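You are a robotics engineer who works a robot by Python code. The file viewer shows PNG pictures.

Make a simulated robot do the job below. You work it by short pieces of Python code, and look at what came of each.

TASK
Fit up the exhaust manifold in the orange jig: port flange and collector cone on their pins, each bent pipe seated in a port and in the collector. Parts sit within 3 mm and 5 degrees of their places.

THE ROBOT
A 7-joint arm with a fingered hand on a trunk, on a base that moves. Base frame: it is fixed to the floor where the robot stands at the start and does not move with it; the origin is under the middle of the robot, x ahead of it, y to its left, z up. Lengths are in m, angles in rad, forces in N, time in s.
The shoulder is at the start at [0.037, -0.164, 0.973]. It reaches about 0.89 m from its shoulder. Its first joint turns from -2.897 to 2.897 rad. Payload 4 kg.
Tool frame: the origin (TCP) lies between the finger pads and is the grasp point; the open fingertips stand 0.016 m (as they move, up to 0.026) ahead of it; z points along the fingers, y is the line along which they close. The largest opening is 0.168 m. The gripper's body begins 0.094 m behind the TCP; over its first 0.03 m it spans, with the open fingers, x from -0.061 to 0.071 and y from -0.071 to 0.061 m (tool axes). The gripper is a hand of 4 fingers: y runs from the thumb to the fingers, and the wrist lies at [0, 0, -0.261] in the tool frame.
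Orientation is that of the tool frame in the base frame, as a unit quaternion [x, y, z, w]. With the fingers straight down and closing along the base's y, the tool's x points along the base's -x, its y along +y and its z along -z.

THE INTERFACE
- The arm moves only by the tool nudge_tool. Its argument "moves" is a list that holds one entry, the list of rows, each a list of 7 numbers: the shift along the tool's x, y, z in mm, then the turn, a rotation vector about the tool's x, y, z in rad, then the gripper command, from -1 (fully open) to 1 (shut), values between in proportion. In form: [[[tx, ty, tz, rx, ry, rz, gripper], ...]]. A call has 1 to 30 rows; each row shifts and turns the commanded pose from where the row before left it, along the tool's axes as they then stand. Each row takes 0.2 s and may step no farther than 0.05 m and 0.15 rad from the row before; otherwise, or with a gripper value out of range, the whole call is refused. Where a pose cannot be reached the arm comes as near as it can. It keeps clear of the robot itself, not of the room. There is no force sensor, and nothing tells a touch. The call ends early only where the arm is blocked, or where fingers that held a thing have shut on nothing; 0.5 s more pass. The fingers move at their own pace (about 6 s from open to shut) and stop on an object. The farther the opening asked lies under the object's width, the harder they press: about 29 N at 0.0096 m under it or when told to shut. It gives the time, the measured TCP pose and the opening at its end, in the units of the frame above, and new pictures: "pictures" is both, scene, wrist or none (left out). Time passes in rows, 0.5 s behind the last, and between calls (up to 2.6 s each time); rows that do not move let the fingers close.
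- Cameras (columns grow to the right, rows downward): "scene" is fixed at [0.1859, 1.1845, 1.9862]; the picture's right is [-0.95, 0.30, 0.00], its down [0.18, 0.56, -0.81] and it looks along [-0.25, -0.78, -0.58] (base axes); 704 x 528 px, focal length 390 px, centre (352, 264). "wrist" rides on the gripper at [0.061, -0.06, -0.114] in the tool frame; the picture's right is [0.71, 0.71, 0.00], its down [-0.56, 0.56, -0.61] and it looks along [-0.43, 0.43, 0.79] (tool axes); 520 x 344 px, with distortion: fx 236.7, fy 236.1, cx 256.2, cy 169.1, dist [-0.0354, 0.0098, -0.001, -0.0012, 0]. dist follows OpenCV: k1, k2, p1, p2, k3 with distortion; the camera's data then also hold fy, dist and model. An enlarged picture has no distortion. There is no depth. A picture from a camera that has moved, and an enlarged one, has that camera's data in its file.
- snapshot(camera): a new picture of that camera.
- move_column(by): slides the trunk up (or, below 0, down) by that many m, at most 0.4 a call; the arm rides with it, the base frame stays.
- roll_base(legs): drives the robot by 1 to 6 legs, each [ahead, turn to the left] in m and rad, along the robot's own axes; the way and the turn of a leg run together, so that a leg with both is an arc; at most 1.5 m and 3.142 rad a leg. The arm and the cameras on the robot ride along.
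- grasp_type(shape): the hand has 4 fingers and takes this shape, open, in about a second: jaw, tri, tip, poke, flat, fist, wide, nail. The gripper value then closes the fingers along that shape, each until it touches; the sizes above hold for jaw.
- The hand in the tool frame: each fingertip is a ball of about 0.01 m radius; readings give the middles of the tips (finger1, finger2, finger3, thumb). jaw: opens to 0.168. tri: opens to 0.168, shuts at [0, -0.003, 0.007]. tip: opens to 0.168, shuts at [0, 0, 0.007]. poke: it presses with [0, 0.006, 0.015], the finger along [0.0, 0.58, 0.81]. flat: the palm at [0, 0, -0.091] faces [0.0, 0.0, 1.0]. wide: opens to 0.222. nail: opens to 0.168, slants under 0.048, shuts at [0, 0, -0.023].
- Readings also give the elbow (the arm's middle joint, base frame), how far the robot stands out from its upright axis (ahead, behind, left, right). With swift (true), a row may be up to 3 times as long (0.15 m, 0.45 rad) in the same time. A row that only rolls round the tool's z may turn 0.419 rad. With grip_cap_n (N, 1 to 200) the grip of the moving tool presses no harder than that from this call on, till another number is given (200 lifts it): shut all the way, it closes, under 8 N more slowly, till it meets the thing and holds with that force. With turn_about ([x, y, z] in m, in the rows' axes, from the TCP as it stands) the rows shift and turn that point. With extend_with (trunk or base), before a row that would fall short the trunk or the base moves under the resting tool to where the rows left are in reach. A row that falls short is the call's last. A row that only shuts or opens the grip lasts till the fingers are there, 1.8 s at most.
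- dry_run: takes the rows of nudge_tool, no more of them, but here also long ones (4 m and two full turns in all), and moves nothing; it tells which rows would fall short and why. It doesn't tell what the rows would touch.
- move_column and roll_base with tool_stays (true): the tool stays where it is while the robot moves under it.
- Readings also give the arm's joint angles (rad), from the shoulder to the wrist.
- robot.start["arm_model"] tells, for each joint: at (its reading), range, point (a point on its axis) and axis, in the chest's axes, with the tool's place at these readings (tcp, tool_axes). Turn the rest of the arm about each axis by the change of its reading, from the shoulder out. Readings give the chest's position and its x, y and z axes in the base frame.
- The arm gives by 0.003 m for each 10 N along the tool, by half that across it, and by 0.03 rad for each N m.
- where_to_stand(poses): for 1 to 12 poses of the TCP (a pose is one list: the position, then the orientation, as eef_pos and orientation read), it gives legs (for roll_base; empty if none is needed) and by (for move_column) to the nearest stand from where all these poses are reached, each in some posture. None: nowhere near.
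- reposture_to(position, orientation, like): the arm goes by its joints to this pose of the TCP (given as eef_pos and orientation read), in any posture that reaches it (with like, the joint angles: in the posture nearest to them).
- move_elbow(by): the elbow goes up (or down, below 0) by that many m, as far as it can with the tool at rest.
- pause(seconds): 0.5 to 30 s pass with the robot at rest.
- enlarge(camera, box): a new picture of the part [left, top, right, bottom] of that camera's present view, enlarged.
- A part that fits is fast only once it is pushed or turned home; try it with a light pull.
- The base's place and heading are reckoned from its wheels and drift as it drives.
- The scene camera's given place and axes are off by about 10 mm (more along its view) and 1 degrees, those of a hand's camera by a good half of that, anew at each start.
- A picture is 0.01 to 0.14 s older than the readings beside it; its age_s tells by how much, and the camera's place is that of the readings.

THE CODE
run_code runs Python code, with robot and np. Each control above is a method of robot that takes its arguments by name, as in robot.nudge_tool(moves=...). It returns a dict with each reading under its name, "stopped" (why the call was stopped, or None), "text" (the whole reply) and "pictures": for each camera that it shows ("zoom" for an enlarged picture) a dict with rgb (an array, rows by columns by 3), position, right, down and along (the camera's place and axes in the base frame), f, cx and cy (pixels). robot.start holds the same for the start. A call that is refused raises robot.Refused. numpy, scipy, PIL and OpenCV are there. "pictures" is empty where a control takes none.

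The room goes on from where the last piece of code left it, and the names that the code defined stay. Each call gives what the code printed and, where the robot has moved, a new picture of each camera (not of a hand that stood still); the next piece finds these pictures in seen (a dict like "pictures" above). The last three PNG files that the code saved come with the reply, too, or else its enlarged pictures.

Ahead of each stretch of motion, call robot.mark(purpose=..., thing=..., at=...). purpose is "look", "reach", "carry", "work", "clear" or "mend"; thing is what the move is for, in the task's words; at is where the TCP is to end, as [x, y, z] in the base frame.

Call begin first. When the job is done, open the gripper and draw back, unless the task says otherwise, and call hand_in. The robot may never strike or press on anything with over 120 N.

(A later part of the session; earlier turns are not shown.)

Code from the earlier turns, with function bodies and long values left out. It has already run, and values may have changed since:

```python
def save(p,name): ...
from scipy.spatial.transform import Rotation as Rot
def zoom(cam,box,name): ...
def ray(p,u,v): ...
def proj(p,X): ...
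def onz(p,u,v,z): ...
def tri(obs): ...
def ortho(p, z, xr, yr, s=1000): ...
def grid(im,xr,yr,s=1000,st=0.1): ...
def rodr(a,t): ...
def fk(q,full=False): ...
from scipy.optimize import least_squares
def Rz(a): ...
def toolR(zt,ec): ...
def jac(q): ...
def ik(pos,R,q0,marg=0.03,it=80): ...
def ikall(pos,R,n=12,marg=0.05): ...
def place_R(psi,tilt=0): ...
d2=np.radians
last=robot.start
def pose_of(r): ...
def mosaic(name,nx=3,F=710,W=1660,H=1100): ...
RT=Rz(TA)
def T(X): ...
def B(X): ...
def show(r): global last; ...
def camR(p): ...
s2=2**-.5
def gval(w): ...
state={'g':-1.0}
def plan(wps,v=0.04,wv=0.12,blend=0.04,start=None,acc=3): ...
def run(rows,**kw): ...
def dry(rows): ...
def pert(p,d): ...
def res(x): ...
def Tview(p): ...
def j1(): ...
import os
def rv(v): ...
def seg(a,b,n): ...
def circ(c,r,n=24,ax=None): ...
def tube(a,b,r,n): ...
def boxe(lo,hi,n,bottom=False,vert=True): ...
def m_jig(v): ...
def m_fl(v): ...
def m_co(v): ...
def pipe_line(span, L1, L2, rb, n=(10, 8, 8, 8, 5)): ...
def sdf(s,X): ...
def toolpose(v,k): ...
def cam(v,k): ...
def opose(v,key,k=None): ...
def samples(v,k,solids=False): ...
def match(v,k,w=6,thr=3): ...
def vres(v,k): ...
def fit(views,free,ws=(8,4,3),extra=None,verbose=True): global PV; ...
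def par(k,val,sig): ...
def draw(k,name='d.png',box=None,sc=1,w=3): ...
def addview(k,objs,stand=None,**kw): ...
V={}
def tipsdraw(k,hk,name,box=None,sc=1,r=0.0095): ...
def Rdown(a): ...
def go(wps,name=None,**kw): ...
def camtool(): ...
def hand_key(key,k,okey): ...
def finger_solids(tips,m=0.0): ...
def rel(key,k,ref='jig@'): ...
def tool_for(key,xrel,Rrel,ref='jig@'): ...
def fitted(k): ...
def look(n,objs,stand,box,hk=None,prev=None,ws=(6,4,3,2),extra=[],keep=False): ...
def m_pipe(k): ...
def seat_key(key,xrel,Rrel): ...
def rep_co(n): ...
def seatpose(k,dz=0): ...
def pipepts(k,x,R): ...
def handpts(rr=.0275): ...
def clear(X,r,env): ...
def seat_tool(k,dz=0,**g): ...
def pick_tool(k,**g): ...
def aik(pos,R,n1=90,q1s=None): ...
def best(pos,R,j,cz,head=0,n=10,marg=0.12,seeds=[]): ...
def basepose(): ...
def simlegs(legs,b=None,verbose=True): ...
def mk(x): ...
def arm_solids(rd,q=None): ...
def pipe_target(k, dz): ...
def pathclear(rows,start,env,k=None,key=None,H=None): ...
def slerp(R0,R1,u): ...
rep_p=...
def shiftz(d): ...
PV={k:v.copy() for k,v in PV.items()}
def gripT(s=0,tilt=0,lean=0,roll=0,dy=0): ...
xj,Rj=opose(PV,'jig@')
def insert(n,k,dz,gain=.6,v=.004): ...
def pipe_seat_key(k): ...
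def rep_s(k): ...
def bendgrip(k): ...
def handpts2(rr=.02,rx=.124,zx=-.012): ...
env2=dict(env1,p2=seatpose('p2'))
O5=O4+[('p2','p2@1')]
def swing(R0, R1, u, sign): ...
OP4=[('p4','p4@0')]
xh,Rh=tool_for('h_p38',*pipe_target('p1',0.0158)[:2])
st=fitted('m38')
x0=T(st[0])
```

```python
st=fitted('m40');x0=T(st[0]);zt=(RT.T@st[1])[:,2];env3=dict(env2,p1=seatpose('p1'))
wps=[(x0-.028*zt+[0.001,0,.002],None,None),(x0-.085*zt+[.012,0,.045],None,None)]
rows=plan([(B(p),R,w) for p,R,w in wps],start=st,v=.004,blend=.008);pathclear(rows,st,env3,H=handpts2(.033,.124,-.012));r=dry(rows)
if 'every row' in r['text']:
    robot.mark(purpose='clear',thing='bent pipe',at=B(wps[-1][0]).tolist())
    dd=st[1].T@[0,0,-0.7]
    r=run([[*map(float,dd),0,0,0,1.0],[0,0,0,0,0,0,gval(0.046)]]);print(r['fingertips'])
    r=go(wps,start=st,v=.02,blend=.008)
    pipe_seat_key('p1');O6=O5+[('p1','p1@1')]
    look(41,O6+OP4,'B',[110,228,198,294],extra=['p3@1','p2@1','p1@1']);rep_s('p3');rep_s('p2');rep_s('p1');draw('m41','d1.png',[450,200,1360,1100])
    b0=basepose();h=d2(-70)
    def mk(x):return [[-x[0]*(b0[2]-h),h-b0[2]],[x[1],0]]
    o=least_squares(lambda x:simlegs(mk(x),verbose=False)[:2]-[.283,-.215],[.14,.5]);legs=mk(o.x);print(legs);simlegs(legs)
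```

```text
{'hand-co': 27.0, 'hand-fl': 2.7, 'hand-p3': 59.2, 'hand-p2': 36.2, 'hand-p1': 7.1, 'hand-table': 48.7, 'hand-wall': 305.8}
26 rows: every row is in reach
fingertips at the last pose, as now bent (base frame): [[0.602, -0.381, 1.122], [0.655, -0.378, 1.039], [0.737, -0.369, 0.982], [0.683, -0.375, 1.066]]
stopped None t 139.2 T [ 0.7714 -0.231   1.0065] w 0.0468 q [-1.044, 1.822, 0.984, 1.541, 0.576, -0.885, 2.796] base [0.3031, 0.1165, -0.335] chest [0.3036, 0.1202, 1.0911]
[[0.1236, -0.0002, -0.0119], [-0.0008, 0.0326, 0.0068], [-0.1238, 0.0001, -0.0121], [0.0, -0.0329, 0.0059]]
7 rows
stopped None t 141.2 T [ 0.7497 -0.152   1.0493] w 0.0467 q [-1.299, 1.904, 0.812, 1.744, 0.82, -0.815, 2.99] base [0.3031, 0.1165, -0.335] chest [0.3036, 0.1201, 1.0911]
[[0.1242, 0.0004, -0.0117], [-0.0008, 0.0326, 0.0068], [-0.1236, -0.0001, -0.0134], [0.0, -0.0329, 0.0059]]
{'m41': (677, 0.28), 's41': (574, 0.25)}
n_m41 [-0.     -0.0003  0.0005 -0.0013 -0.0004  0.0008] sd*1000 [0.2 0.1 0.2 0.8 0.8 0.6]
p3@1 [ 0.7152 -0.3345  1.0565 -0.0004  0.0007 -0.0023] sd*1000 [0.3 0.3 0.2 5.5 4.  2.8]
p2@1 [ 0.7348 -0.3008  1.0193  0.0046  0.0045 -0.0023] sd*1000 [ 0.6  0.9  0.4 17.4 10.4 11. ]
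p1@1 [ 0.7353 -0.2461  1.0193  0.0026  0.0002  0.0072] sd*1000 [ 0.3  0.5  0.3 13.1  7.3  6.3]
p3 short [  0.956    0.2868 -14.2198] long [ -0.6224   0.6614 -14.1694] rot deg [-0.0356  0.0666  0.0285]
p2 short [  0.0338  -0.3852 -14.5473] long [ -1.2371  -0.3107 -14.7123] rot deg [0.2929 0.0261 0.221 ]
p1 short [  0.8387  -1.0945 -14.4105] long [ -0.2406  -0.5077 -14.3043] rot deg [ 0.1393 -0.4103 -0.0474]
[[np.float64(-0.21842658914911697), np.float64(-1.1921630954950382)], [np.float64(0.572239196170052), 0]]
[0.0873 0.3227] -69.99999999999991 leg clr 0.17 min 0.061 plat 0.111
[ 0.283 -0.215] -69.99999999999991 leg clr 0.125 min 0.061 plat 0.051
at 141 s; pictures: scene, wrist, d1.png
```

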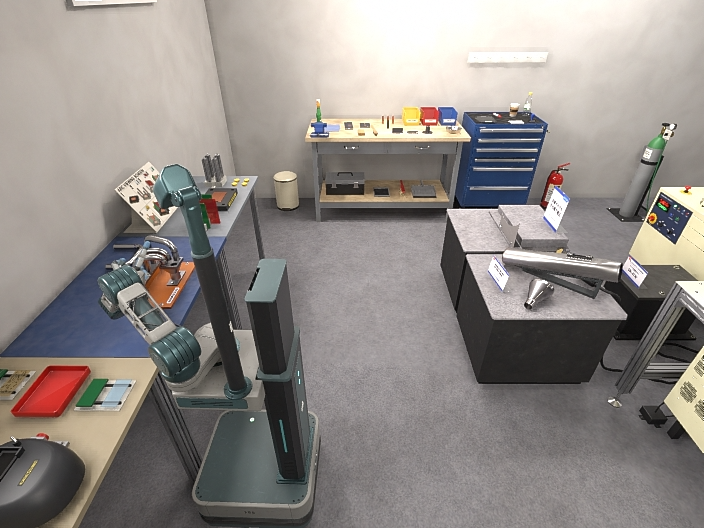

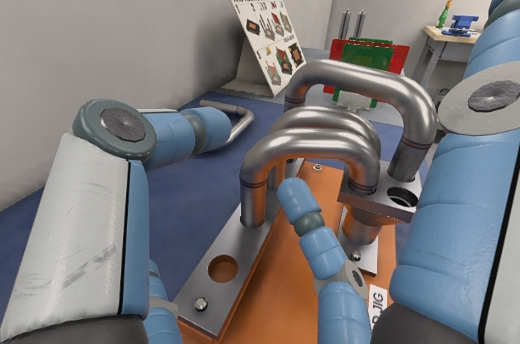

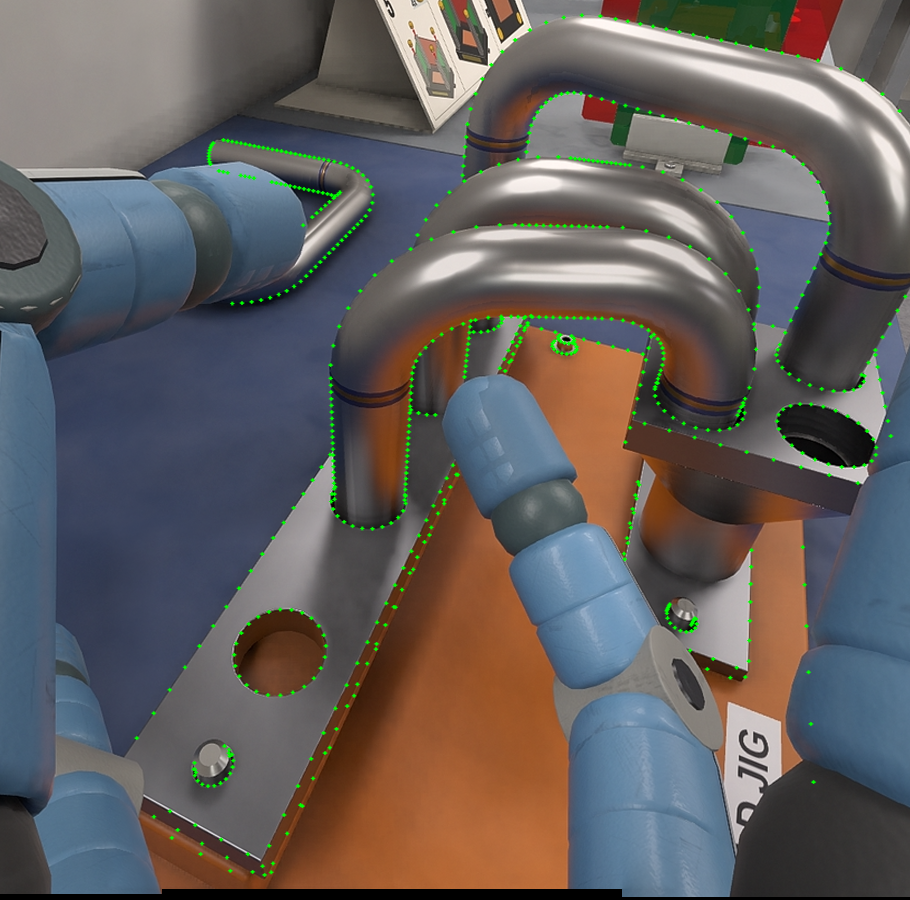

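```python
xp,Rp=pick_tool('p4',s=.004);st=fitted('m41');R1=Rdown(d2(95))
robot.mark(purpose='reach',thing='bent pipe',at=B(xp).tolist())
wps=[([0.735,-0.04,1.085],swing(st[1],R1,(.4,.45),-1),None),([0.71,0.14,1.07],R1,None)]
rows=plan([(B(p),R,w) for p,R,w in wps],start=st,v=.03,wv=.14,blend=.03);pathclear(rows,st,env3,H=handpts2(.037))
r=go(wps,start=st,v=.03,wv=.14,blend=.03)
if r and not r['stopped']:
    r=robot.grasp_type(shape='jaw');show(r);state['g']=-1.0
    b0=basepose();h=d2(-72)
    o=least_squares(lambda x:simlegs(mk(x),verbose=False)[:2]-[.288,-.29],[.14,.5]);legs=mk(o.x);print(legs);simlegs(legs)
    r=robot.roll_base(legs=[[float(a) for a in legs[0]]]);show(r);print(basepose())
    o=least_squares(lambda x:simlegs([x],verbose=False)[:2]-[.288,-.29],[.6,0]);print(o.x);simlegs([o.x])
```

```text
{'hand-co': 94.6, 'hand-fl': 22.9, 'hand-p3': 143.0, 'hand-p2': 112.8, 'hand-p1': 54.5, 'hand-table': 79.2, 'hand-wall': 319.4}
25 rows
stopped None t 146.6 T [0.7065 0.1364 1.0746] w 0.0467 q [-1.091, 1.669, 0.208, 1.508, -0.031, 1.426, 0.127] base [0.3031, 0.1165, -0.335] chest [0.3034, 0.1203, 1.0908]
[[0.1242, 0.0004, -0.0117], [-0.0008, 0.0326, 0.0068], [-0.1236, -0.0001, -0.0134], [0.0, -0.0329, 0.0059]]
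stopped None t 147.5 T [0.7067 0.1362 1.0744] w 0.1677 q [-1.091, 1.669, 0.208, 1.508, -0.033, 1.426, 0.129] base [0.3031, 0.1165, -0.335] chest [0.3036, 0.1202, 1.0908]
[[np.float64(-0.22174685355650764), np.float64(-1.2270696805349248)], [np.float64(0.6487999078200039), 0]]
[0.0875 0.327 ] -71.99999999999997 leg clr 0.174 min 0.061 plat 0.111
[ 0.288 -0.29 ] -71.99999999999997 leg clr 0.132 min 0.061 plat 0.049
stopped None t 150.8 T [ 0.1782 -0.1183  1.0731] w 0.1677 q [-1.089, 1.67, 0.206, 1.511, -0.038, 1.426, 0.133] base [0.1811, 0.2889, -1.549] chest [0.1805, 0.2885, 1.0904]
[ 0.0858  0.33   -1.2436]
[ 0.6521 -0.0241]
[ 0.288 -0.29 ] -72.63019803728382 leg clr 0.13 min 0.128 plat 0.049
at 151 s; pictures: scene, wrist
```

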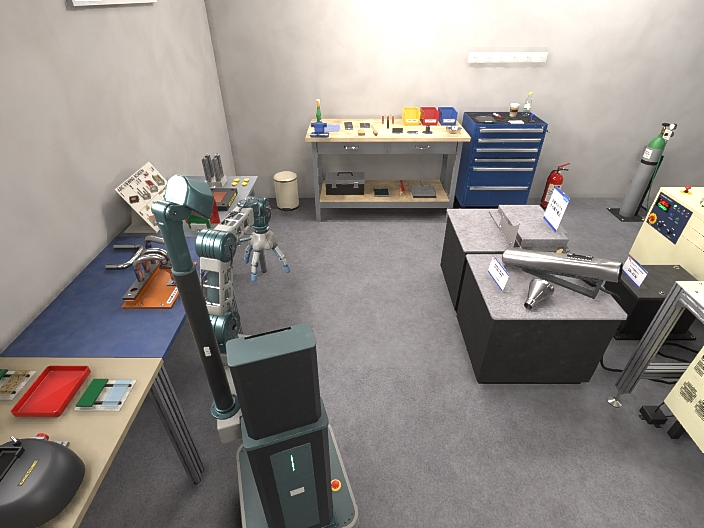

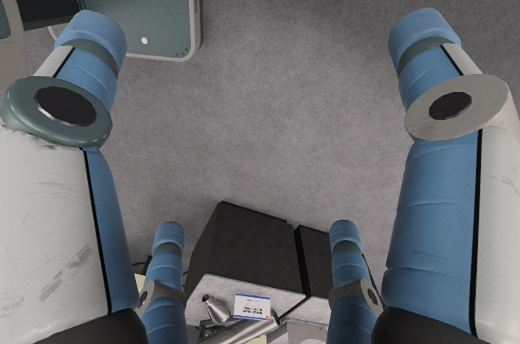

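```python
r=robot.roll_base(legs=[[0.652,-0.026]]);show(r);print(basepose(),j1());simlegs([[0,0]])
par('st_C',PV['st_B'],[.02,.02,.03])
mosaic('m42');os.remove('m42.png');addview('m42',O6+OP4,'C');st=fitted('m42');print(T(st[0]),np.degrees(np.arctan2(*((RT.T@st[1])@[s2,-s2,0])[1::-1])))
def armclear(q=None,rd=None):
    out={}
    for s in arm_solids(rd or last,q):
        X=(np.linspace(s[1],s[2],20)-xj)@Rj
        for n,d in clear(X,s[3],{k:v for k,v in env3.items() if k[0]=='p'}).items():out[n]=min(out.get(n,999),d)
    return out
R1=RT@Rp
wps=[([0.70,-0.57,1.08],swing(st[1],R1,.6,-1),0.10),(xp+[-.025,-.008,.11],R1,0.07),(xp+[0,0,.055],R1,0.07)]
rows=plan([(B(p),R,w) for p,R,w in wps],start=st,v=.036,wv=.14,blend=.03)
envS=dict(env3,screens=(np.zeros(3),np.eye(3),('b',[-.17,-.65,0],[.03,-.5,.16])),sign=(np.zeros(3),np.eye(3),('b',[.15,-.9,0],[.38,-.47,.3])))
pathclear(rows,st,envS,H=handpts(.07));r=dry(plan([(B(p),R,w) for p,R,w in wps+[(xp,R1,None)]],start=st,v=.036,wv=.14,blend=.03))
def simarm(rows,st=None):
    p,R=pose_of(last);q=np.array(last['joint angles']);C=np.array(last['chest axes']);c=np.array(last['chest position']);m=999
    for r in rows:
        p=p+R@np.array(r[:3])/1000;R=R@rv(r[3:6]);q,e=ik(C@(p-c),Rot.from_matrix(C@R).as_matrix(),q,0.01);m=min(m,min(armclear(q).values()))
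    print('arm clearance',m,'end q',q,e)
simarm(plan([(B(p),R,w) for p,R,w in wps+[(xp,R1,None)]],start=st,v=.036,wv=.14,blend=.03))
```

```text
stopped None t 154.4 T [ 0.375  -0.7367  1.074 ] w 0.1677 q [-1.091, 1.669, 0.206, 1.51, -0.031, 1.426, 0.127] base [0.1929, -0.3653, -1.568] chest [0.1901, -0.36, 1.0909]
[ 0.2938 -0.2904 -1.2626] [ 0.3078 -0.3433  1.0909]
[ 0.2938 -0.2904] -72.33978227651308 leg clr 0.129 min 0.129 plat 0.043
[ 0.3785 -0.7338  1.0741] 24.040706066939123
{'hand-co': 159.4, 'hand-fl': 64.5, 'hand-p3': 63.6, 'hand-p2': 132.1, 'hand-p1': 188.9, 'hand-screens': 71.2, 'hand-sign': 140.9, 'hand-table': 57.0, 'hand-wall': 154.4}
25 rows: every row is in reach
fingertips at the last pose, as now bent (base frame): [[0.704, -0.659, 0.869], [0.83, -0.7, 0.869], [0.791, -0.826, 0.869], [0.665, -0.785, 0.869]]
arm clearance 56.9 end q [-1.5273  0.6385  0.9061  1.0989  0.001   1.1375 -1.1576] 0.0001367656191364881
at 154 s; pictures: scene, wrist, 590_zoom.png, 591_zoom.png, 592_zoom.png
```

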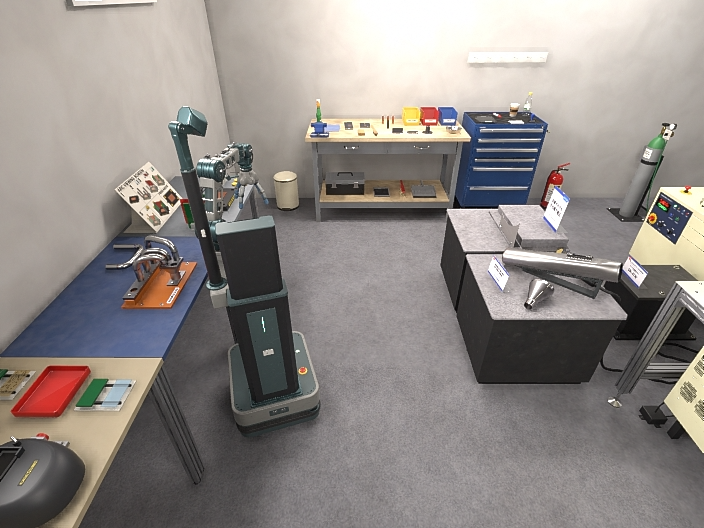

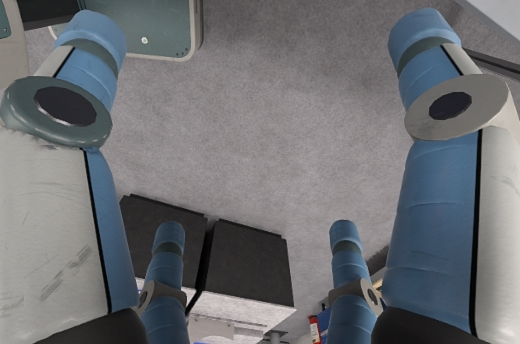

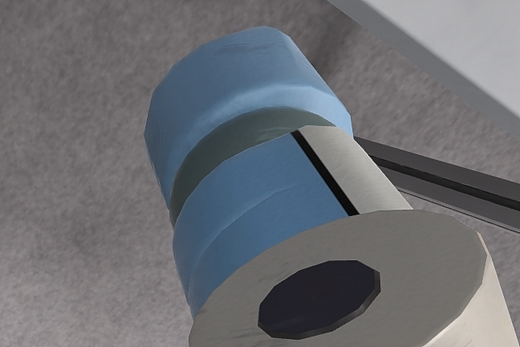

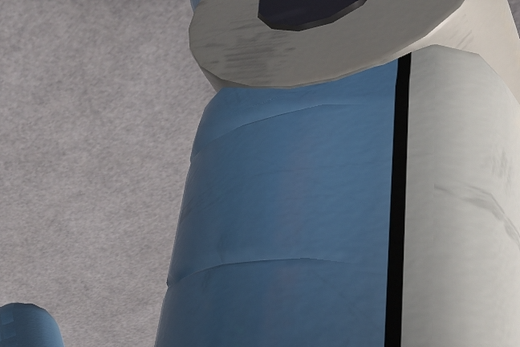

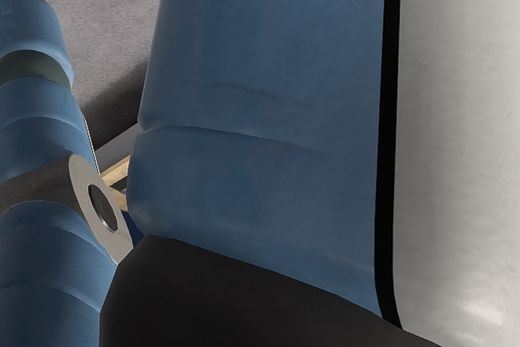

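```python
wps=[([0.70,-0.57,1.08],swing(st[1],R1,.6,-1),0.10),(xp+[-.01,-.004,.125],R1,0.07)]
r=go(wps,start=st,v=.036,wv=.14,blend=.04);print(armclear(),last['elbow'])
look(43,O6+OP4,'C',[80,200,212,299],extra=['st_C'],ws=(30,20,14,8,5,3,2));draw('m43','d1.png')
```

```text
22 rows
stopped None t 160.0 T [ 0.9258 -0.4865  1.0017] w 0.07 q [-1.473, 0.586, 0.721, 1.007, -0.003, 1.414, -1.157] base [0.1929, -0.3651, -1.568] chest [0.1913, -0.3611, 1.098]
[[0.0448, -0.0001, 0.0059], [0.0009, 0.0437, 0.0057], [-0.0437, 0.0004, 0.0076], [0.0005, -0.0434, 0.0062]]
{'p3': 81.8, 'p2': 131.0, 'p1': 135.0} [0.5127, -0.5618, 1.2729]
{'m43': (85, 0.32), 's43': (849, 0.3)}
n_m43 [-0.      0.      0.0002 -0.0001 -0.0002  0.    ] sd*1000 [0.4 0.4 0.3 1.5 1.5 1.5]
st_C [0.002  0.003  0.0041] sd*1000 [1.  1.3 3.8]
at 160 s; pictures: scene, wrist, d1.png
```

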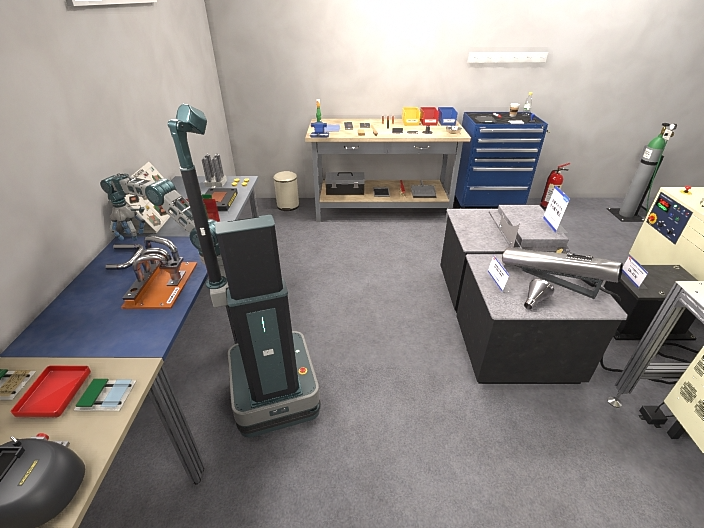

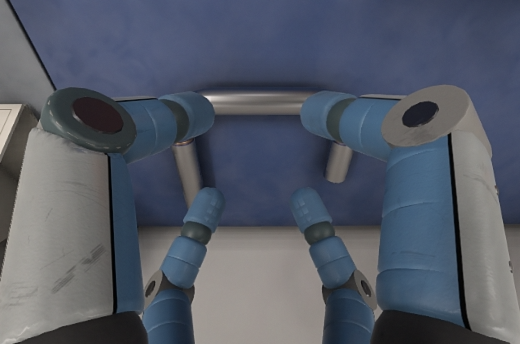

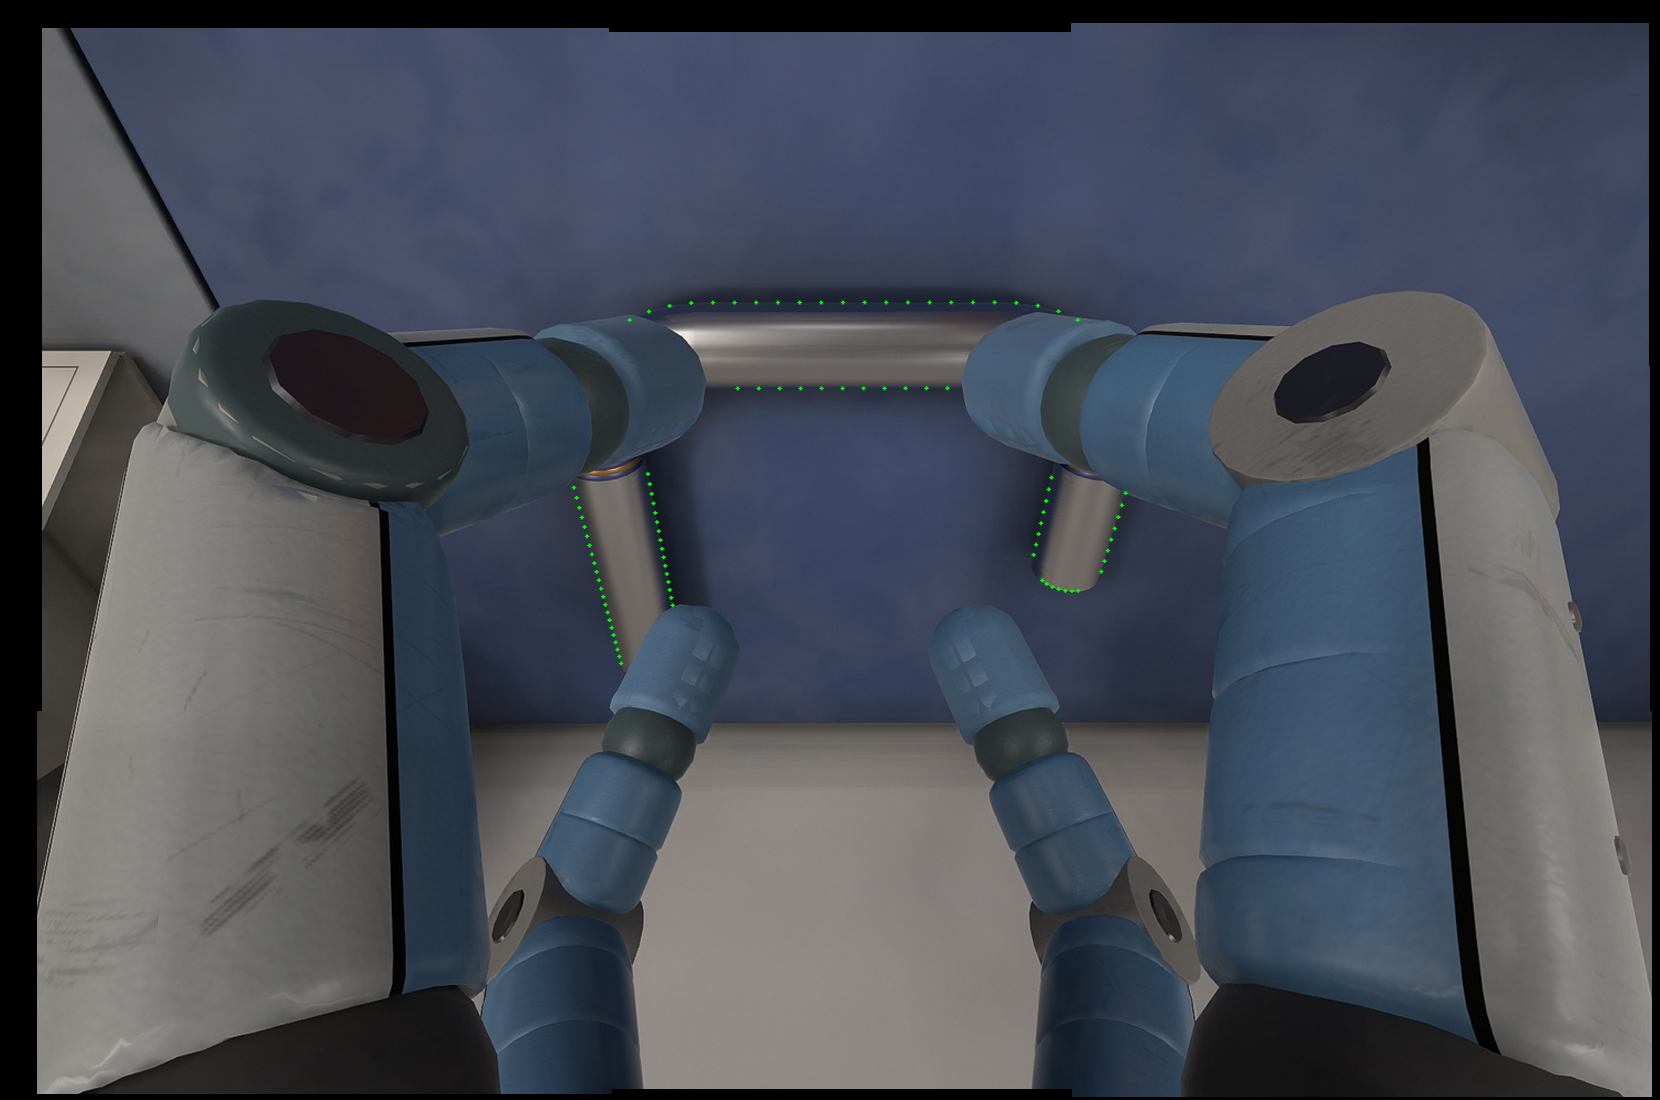

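```python
xp,Rp=pick_tool('p4',s=.008);st=fitted('m43');R1=RT@Rp
wps=[(xp+[0,0,.04],R1,0.066),(xp+[0,0,.0003],R1,0.066)]
simarm(plan([(B(p),R,w) for p,R,w in wps],start=st,v=.022))
r=go(wps,start=st,v=.022,blend=.02,acc=4);print(armclear())
mosaic('m44');addview('m44',O6+OP4,'C');fit(['m44'],['n_m44'],ws=(8,5,3,2));e=xp-toolpose(PV,'m44')[0];print(e)
if np.abs(e).max()<.003:
    r=run([[0,0,0,0,0,0,1.0]]);print(r['fingertips']);mosaic('m45');os.remove('m44.png');os.remove('m45.png')
    addview('m45',O6+OP4,'C');hand_key('h_p45','m45','p4@0');V['m45']['objs']=O6+[('p4','h_p45')];fit(['m45'],['h_p45'],ws=(8,5,3,2));draw('m45','d1.png',[400,350,1260,1000])
```

```text
arm clearance 61.8 end q [-1.5183  0.6355  0.9085  1.1142 -0.0001  1.1171 -1.1597] 4.7182054589417835e-05
9 rows
stopped None t 162.0 T [ 0.9379 -0.4878  0.8778] w 0.0662 q [-1.506, 0.621, 0.909, 1.108, -0.002, 1.122, -1.161] base [0.1929, -0.3651, -1.568] chest [0.191, -0.3604, 1.0979]
[[0.0428, -0.0001, 0.0058], [-0.0003, 0.0431, 0.0069], [-0.0432, -0.0001, 0.0055], [0.0003, -0.0427, 0.007]]
{'p3': 61.8, 'p2': 116.6, 'p1': 129.0}
{'m44': (60, 0.55)}
n_m44 [-0.0001  0.0004 -0.      0.0002 -0.0002  0.0004] sd*1000 [0.2 0.2 0.2 1.4 1.5 1.4]
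[-0.0004 -0.0005 -0.0011]
stopped None t 164.0 T [ 0.9369 -0.4883  0.8768] w 0.0427 q [-1.508, 0.625, 0.909, 1.114, -0.005, 1.119, -1.159] base [0.1929, -0.3651, -1.568] chest [0.1911, -0.3605, 1.0979]
[[0.0284, -0.0006, 0.0053], [0.0003, 0.0293, 0.006], [-0.0279, -0.0001, 0.005], [0.0002, -0.0279, 0.0054]]
{'m45': (31, 0.08)}
h_p45 [ 0.0051  0.0052  0.0021 -0.0055 -0.0024  0.0005] sd*1000 [ 1.3  0.9  0.9 11.3  7.9  9.8]
at 164 s; pictures: scene, wrist, d1.png
```

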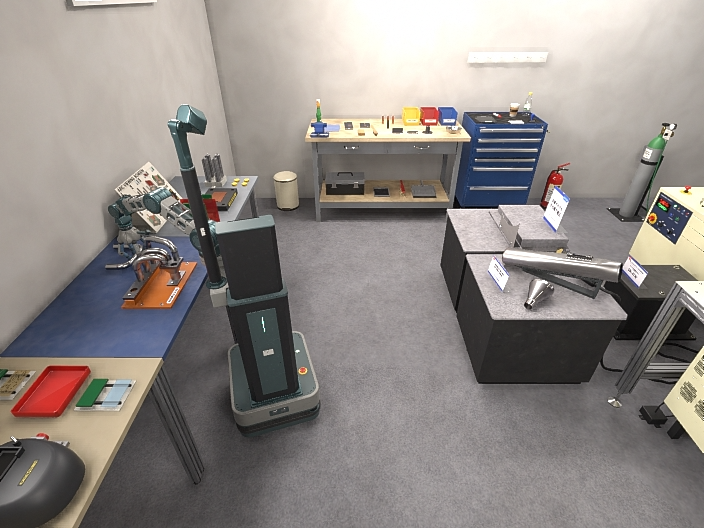

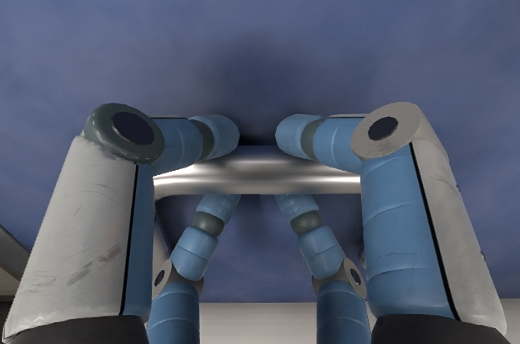

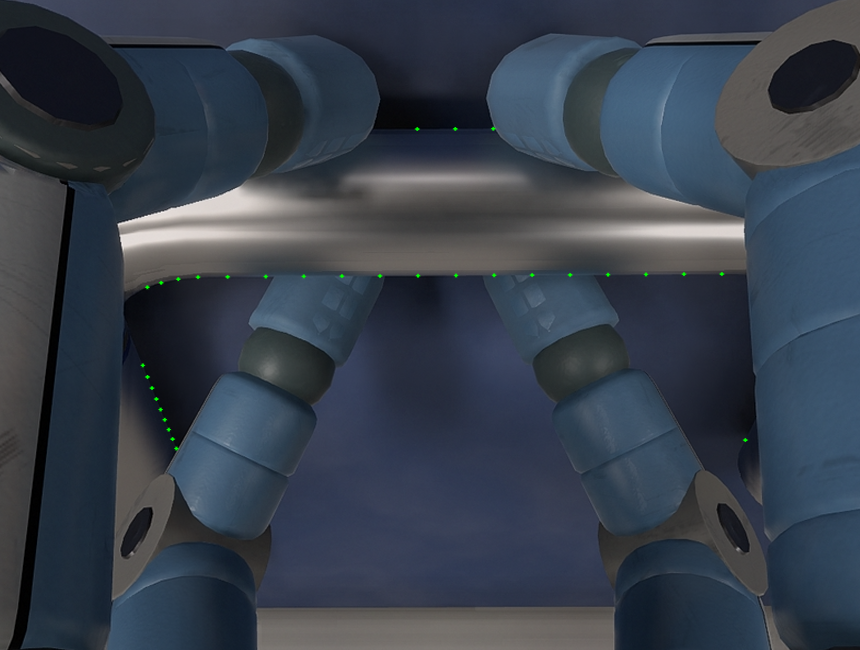

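```python
c=cam(PV,'s_leg');c=dict(c,f=390,cx=352,cy=264);print('plinth',onz(c,477,383,0),onz(c,455,310,0),onz(c,590,383,0))
st=fitted('m45');x0=T(st[0]);R1=Rdown(d2(10))
wps=[(x0+[-.003,0,.05],None,None),([0.89,-0.54,1.07],swing(st[1],R1,.1,1),None),([0.72,-0.58,1.12],swing(st[1],R1,.5,1),None),([0.50,-0.66,1.12],R1,None)]
rows=plan([(B(p),R,w) for p,R,w in wps],start=st,v=.036,wv=.145,blend=.03,acc=4);pathclear(rows,st,envS,'p4','h_p45');print(len(rows));simarm(rows);r=dry(rows)
legs=[[-0.685,d2(24)]];b=simlegs(legs)
xs,Rs=tool_for('h_p45',*pipe_target('p4',0)[:2]);print(xs)
for q1 in[-1.4,-1.1]:
    print(best(xs,RT.T@Rs,b[:2]+.06*np.array([np.cos(b[2]),np.sin(b[2])]),1.095,b[2],seeds=[np.array([q1,1,1.3,.6,.4,-.3,2.5])]))
```

```text
plinth [-0.9322 -0.3819  0.    ] [-0.9391 -1.0563  0.    ] [-1.6274 -0.3842  0.    ]
{'hand-co': 197.2, 'hand-fl': 70.2, 'hand-p3': 100.5, 'hand-p2': 151.7, 'hand-p1': 212.0, 'hand-screens': 133.1, 'hand-sign': 117.5, 'hand-table': 10.3, 'hand-wall': 165.0, 'pipe-co': 236.1, 'pipe-fl': 109.2, 'pipe-p3': 130.2, 'pipe-p2': 164.0, 'pipe-p1': 209.9, 'pipe-screens': 63.4, 'pipe-sign': 15.0, 'pipe-table': 8.5, 'pipe-wall': 55.5}
28
arm clearance 63.9 end q [-1.253   1.4982 -0.0237  1.6481 -0.0027  1.5169  0.683 ] 9.494902244160603e-05
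28 rows: every row is in reach
fingertips at the last pose, as now bent (base frame): [[0.292, -0.802, 1.116], [0.252, -0.797, 1.115], [0.258, -0.757, 1.116], [0.296, -0.763, 1.116]]
[-0.0427  0.3007] -48.339782276513176 leg clr 0.287 min 0.139 plat 0.047
[ 0.7195 -0.2039  1.0566]
(np.float64(3.142030239002985e-06), array([-1.3757,  1.1685,  1.3003,  0.6533,  0.2976, -0.3614,  2.4633]))
(np.float64(4.432504630646792e-06), array([-1.3561,  1.1457,  1.2742,  0.7044,  0.304 , -0.3849,  2.4726]))
at 164 s; pictures: scene, wrist
```

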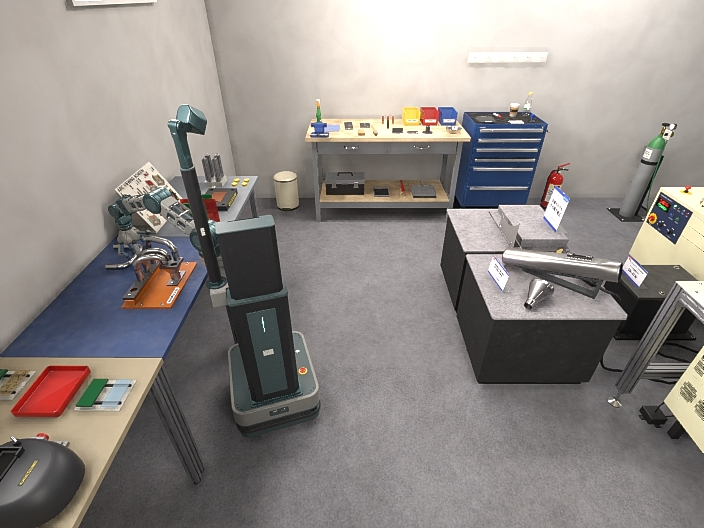

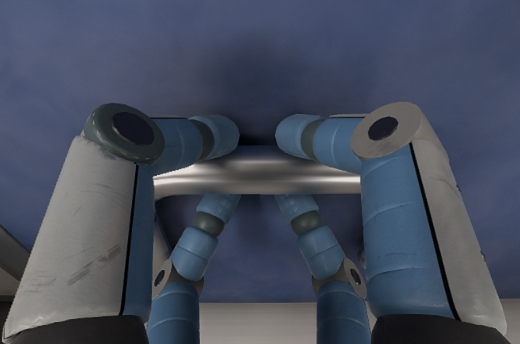

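```python
R1=Rdown(d2(25))
wps=[(x0+[-.003,0,.05],None,None),([0.88,-0.49,1.07],swing(st[1],R1,.05,1),None),([0.72,-0.53,1.145],swing(st[1],R1,.45,1),None),([0.52,-0.65,1.14],R1,None)]
rows=plan([(B(p),R,w) for p,R,w in wps],start=st,v=.033,wv=.14,blend=.03,acc=5);pathclear(rows,st,envS,'p4','h_p45');print(len(rows));simarm(rows);r=dry(rows)
if 'every row' in r['text'] and len(rows)<=30:
    robot.mark(purpose='carry',thing='bent pipe',at=B(xs).tolist())
    r=run(rows);print(r['fingertips'])
    if not r['stopped'] and .04<r['width']<.046:
        r=robot.roll_base(legs=[[-0.685,float(d2(24))]]);show(r);print(basepose(),j1())
        par('st_D',PV['st_C'],[.02,.02,.03]);mosaic('m46');addview('m46',O6,'D')
```

```text
{'hand-co': 196.0, 'hand-fl': 70.1, 'hand-p3': 83.1, 'hand-p2': 144.7, 'hand-p1': 202.9, 'hand-screens': 157.2, 'hand-sign': 169.1, 'hand-table': 8.1, 'hand-wall': 164.9, 'pipe-co': 214.4, 'pipe-fl': 104.8, 'pipe-p3': 97.1, 'pipe-p2': 145.6, 'pipe-p1': 195.9, 'pipe-screens': 105.6, 'pipe-sign': 62.7, 'pipe-table': 6.3, 'pipe-wall': 55.4}
29
arm clearance 63.4 end q [-1.1813  1.3286 -0.0894  1.6491  0.0972  1.5817  0.4193] 0.00019584830579210584
29 rows: every row is in reach
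fingertips at the last pose, as now bent (base frame): [[0.319, -0.793, 1.137], [0.279, -0.799, 1.136], [0.275, -0.759, 1.136], [0.313, -0.754, 1.136]]
stopped None t 170.3 T [ 0.5153 -0.6517  1.1411] w 0.0427 q [-1.161, 1.335, -0.11, 1.67, -0.037, 1.576, 0.525] base [0.1929, -0.3651, -1.568] chest [0.1906, -0.3604, 1.0981]
[[0.0269, 0.0006, 0.0045], [0.0003, 0.0293, 0.006], [-0.0287, -0.0005, 0.0041], [0.0002, -0.0279, 0.0054]]
stopped None t 174.7 T [0.3134 0.0593 1.1419] w 0.0427 q [-1.162, 1.337, -0.112, 1.67, -0.04, 1.576, 0.529] base [0.0576, 0.3086, -1.179] chest [0.0598, 0.3074, 1.099]
[-0.0379  0.3116 -0.8736] [0.0033 0.2653 1.099 ]
at 175 s; pictures: scene, wrist, m46.png
```

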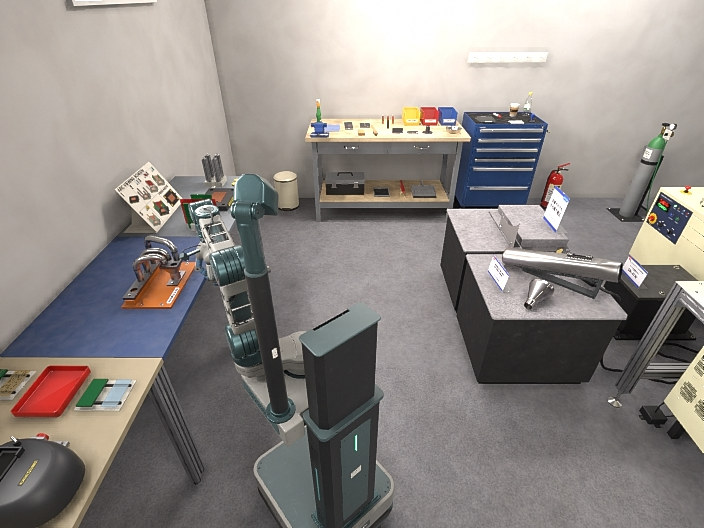

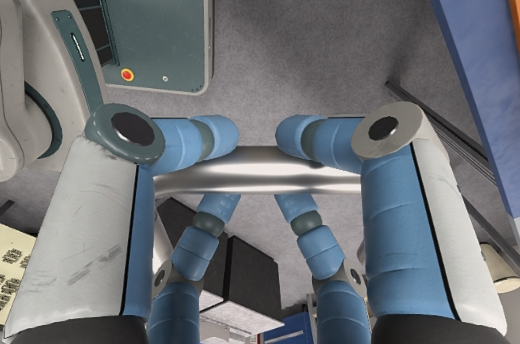

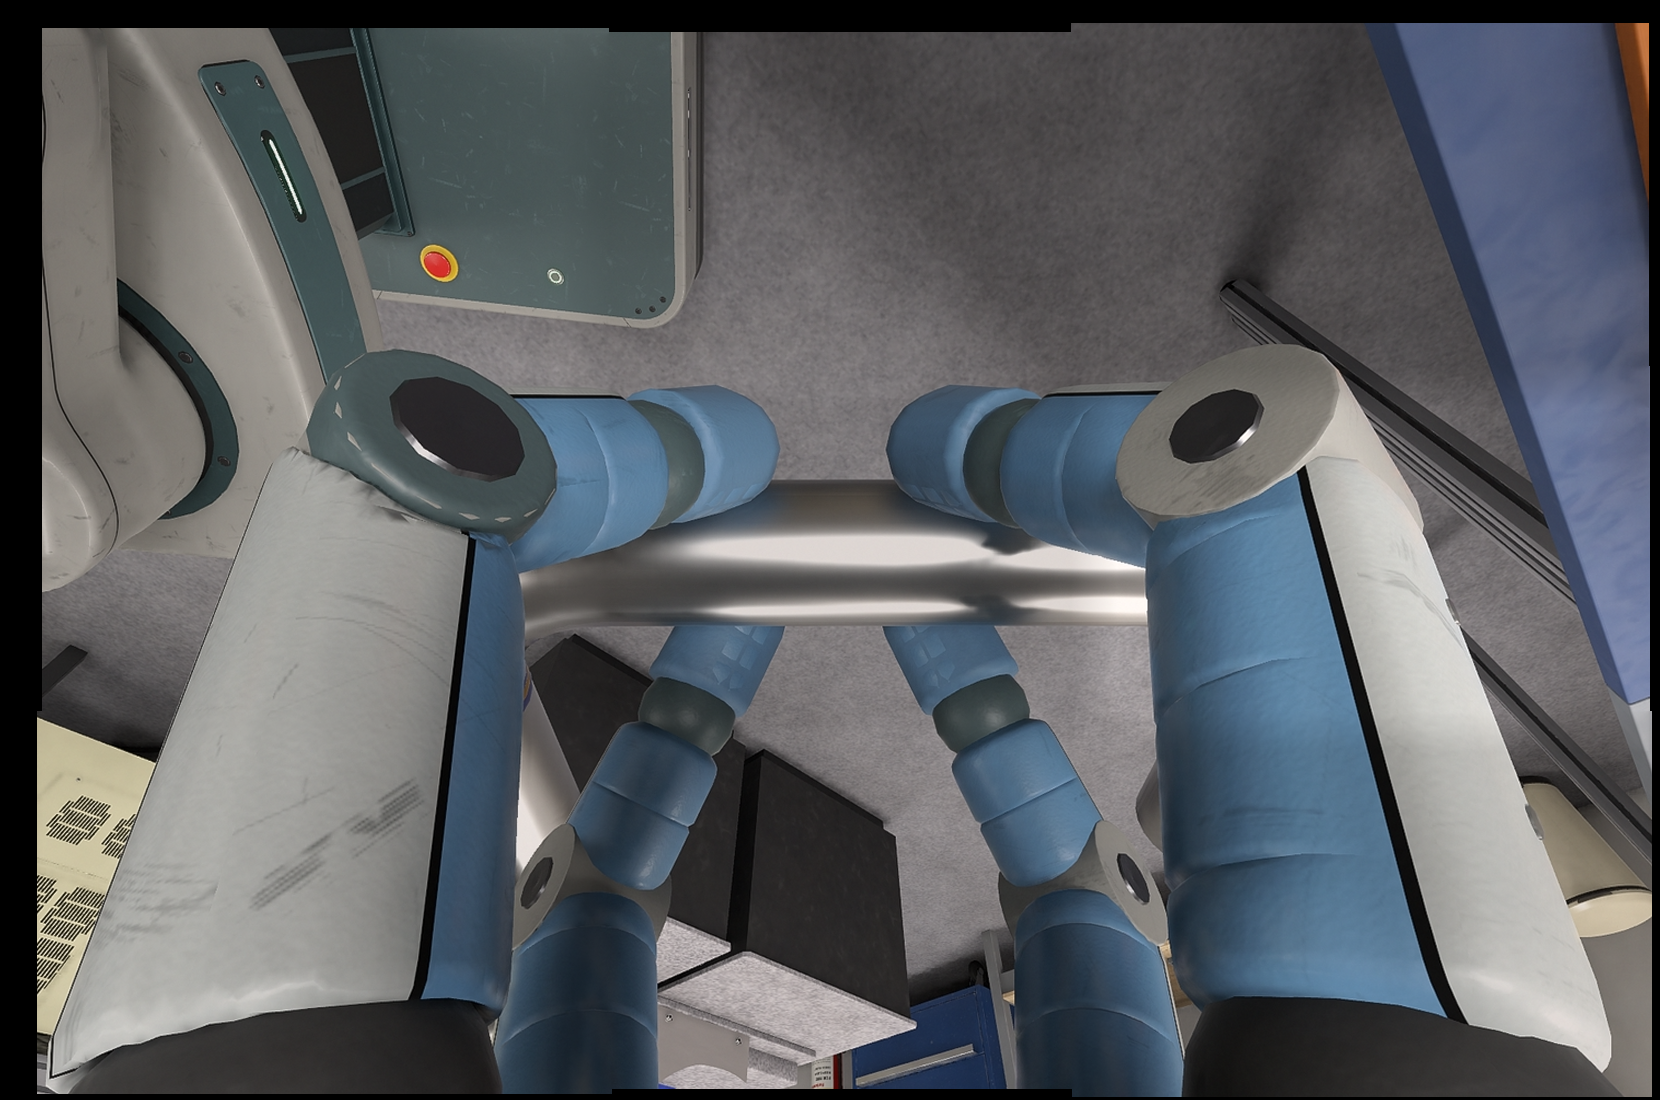

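```python
z0=PV['z0'][0];c=cam(PV,'m46');a=onz(c,1630,702,z0);b=onz(cam(PV,'m22'),868,459,z0);print(a,b,onz(c,1392,25,z0))
st=fitted('m46');xh,Rh=tool_for('h_p45',*pipe_target('p4',0.04)[:2]);zt=(RT.T@Rh)[:,2]
wps=[(xh-.13*zt+[0,0,.035],Rh,None),(xh-.03*zt,Rh,None)]
rows=plan([(B(p),R,w) for p,R,w in wps],start=st,v=.028,wv=.115,blend=.03,acc=4);pathclear(rows,st,env3,'p4','h_p45');print(len(rows));simarm(rows)
r=dry(plan([(B(p),R,w) for p,R,w in wps+[(xh-[0,0,.02],Rh,None),(xh-[0,0,.042],Rh,None)]],start=st,v=.035,wv=.13,blend=.02))
if 'every row' in r['text'] and np.linalg.norm(a-b)<.02:
    r=run(rows);print(r['fingertips'])
    look(47,O6,'D',[112,228,200,300],('p4','h_p47'),'h_p45',ws=(20,14,10,8,5,3,2),extra=['st_D']);rep_p(47,'p4');draw('m47','d1.png',[450,400,1250,1100]);draw('s47','d2.png',sc=1.5)
```

```text
[ 0.5453 -0.6893  0.8595] [ 0.5442 -0.6966  0.8595] [ 0.5432 -0.0559  0.8595]
{'hand-co': 96.8, 'hand-fl': 126.4, 'hand-p3': 100.4, 'hand-p2': 101.1, 'hand-p1': 62.2, 'hand-table': 177.8, 'hand-wall': 434.4, 'pipe-co': 14.0, 'pipe-fl': 6.1, 'pipe-p3': 39.6, 'pipe-p2': 61.2, 'pipe-p1': 38.2, 'pipe-table': 68.1, 'pipe-wall': 380.8}
26
arm clearance 201.0 end q [-1.1077  0.8134  0.8734  1.3484  0.4203 -0.6019  2.6022] 9.825993449839452e-05
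24 rows: every row is in reach
fingertips at the last pose, as now bent (base frame): [[0.606, -0.423, 1.074], [0.606, -0.424, 1.035], [0.643, -0.41, 1.035], [0.642, -0.41, 1.074]]
stopped None t 183.5 T [ 0.6989 -0.1815  1.0958] w 0.0427 q [-0.553, 0.023, 0.761, 1.604, 0.745, -0.634, 2.854] base [0.0576, 0.3086, -1.179] chest [0.06, 0.3072, 1.0989]
[[0.0269, 0.0006, 0.0045], [0.0001, 0.028, 0.0048], [-0.0279, 0.0005, 0.0044], [-0.0002, -0.0282, 0.0055]]
{'m47': (244, 0.26), 's47': (241, 0.16)}
n_m47 [-0.     -0.     -0.0001 -0.0001 -0.0002 -0.    ] sd*1000 [0.4 0.4 0.2 1.2 1.2 1.5]
st_D [-0.0004 -0.0018  0.0037] sd*1000 [0.5 0.5 2.2]
h_p47 [ 0.0046  0.0052  0.0022 -0.0036  0.0056  0.0012] sd*1000 [0.4 0.4 0.5 5.7 3.7 3.7]
short [-21.5615  21.2923  24.8071] long [-21.3377  19.92    23.8337] rot [0.0031 0.0075 0.0054]
at 183 s; pictures: scene, wrist, d1.png, d2.png
```

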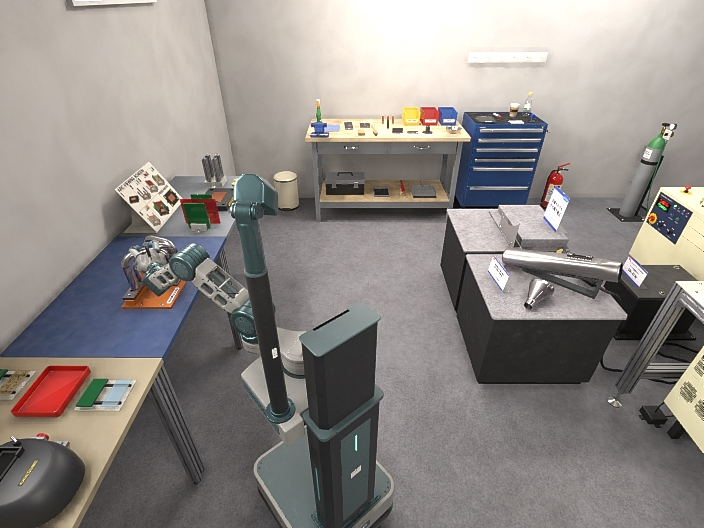

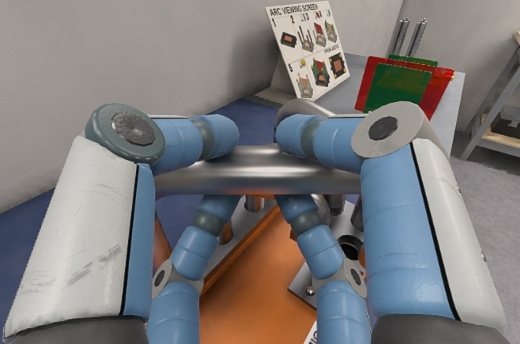

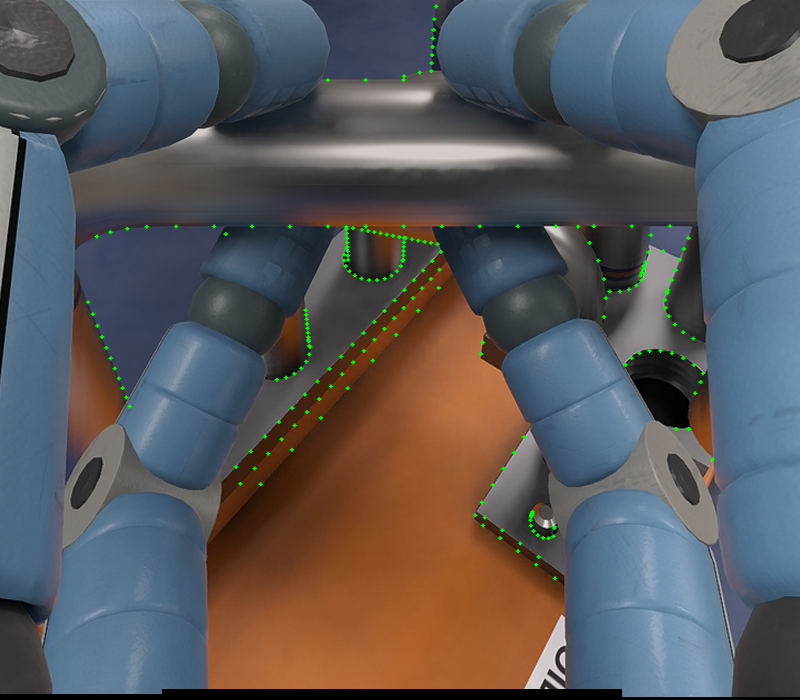

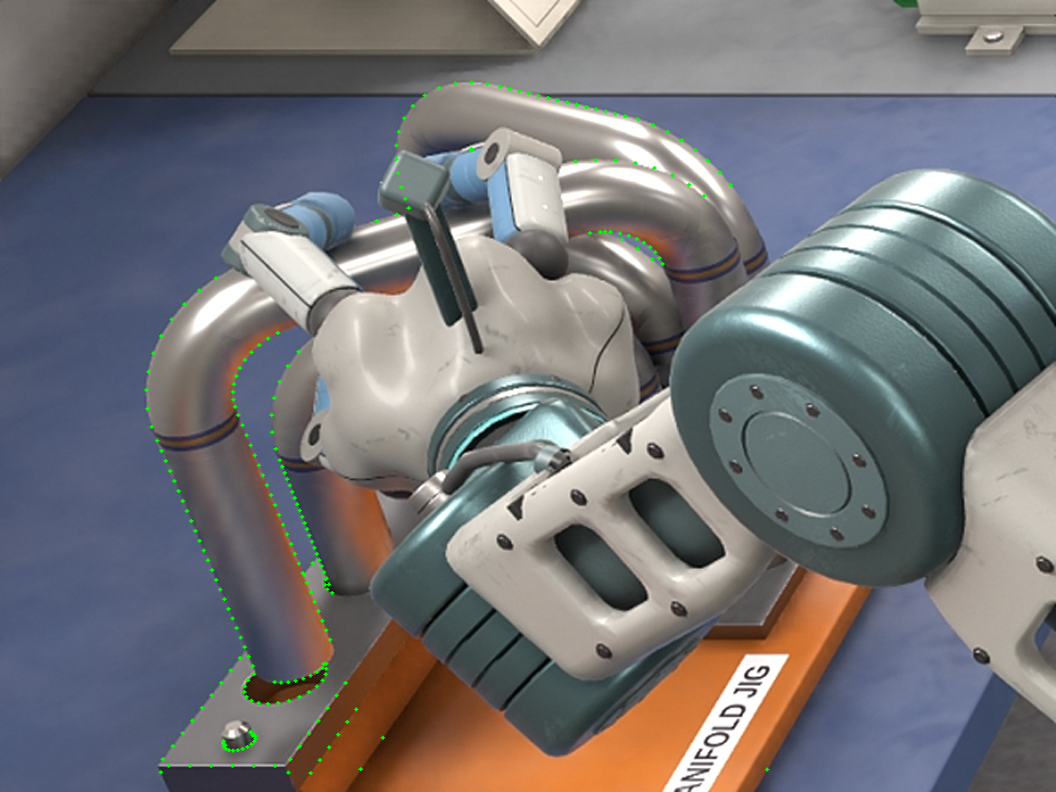

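```python
xh,Rh=tool_for('h_p47',*pipe_target('p4',0.0175)[:2]);st=fitted('m47')
wps=[(xh+[-.002,.002,.009],Rh,None),(xh,Rh,None)]
rows=plan([(B(p),R,w) for p,R,w in wps+[(xh-[0,0,.018],Rh,None)]],start=st,v=.004,blend=.004);pathclear(rows,st,env3,'p4','h_p47');r=dry(rows)
if 'every row' in r['text']:
    r=go(wps,start=st,v=.008,blend=.004,acc=4)
    look(48,O6,'D',[112,228,200,300],('p4','h_p48'),'h_p47');rep_p(48,'p4');draw('m48','d1.png',[450,450,1250,1050],1.2);draw('s48','d2.png',sc=1.5)
```

```text
{'hand-co': 51.0, 'hand-fl': 82.3, 'hand-p3': 80.1, 'hand-p2': 61.4, 'hand-p1': 14.8, 'hand-table': 137.4, 'hand-wall': 416.5, 'pipe-co': -20.9, 'pipe-fl': -34.6, 'pipe-p3': 12.9, 'pipe-p2': 30.2, 'pipe-p1': 13.5, 'pipe-table': 27.4, 'pipe-wall': 362.5}
17 rows: every row is in reach
fingertips at the last pose, as now bent (base frame): [[0.609, -0.421, 1.077], [0.609, -0.421, 1.038], [0.646, -0.407, 1.038], [0.646, -0.408, 1.077]]
8 rows
stopped None t 185.6 T [ 0.7216 -0.2018  1.0762] w 0.0422 q [-0.52, 0.017, 0.885, 1.442, 0.691, -0.625, 2.808] base [0.0576, 0.3086, -1.179] chest [0.0601, 0.3071, 1.0989]
[[0.0269, 0.0006, 0.0045], [0.0001, 0.028, 0.0048], [-0.0279, 0.0005, 0.0044], [-0.0002, -0.0282, 0.0055]]
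{'m48': (206, 0.26), 's48': (250, 0.14)}
n_m48 [-0.0008 -0.0001 -0.0005  0.0004  0.0018 -0.0007] sd*1000 [0.2 0.2 0.2 1.1 1.1 1.1]
h_p48 [0.0051 0.0051 0.0018 0.0001 0.0081 0.0006] sd*1000 [0.3 0.4 0.4 4.7 3.2 3.5]
short [0.0996 0.5829 4.7997] long [-0.0121  0.1071  4.7493] rot [0.0025 0.0024 0.0005]
at 186 s; pictures: scene, wrist, d1.png, d2.png
```

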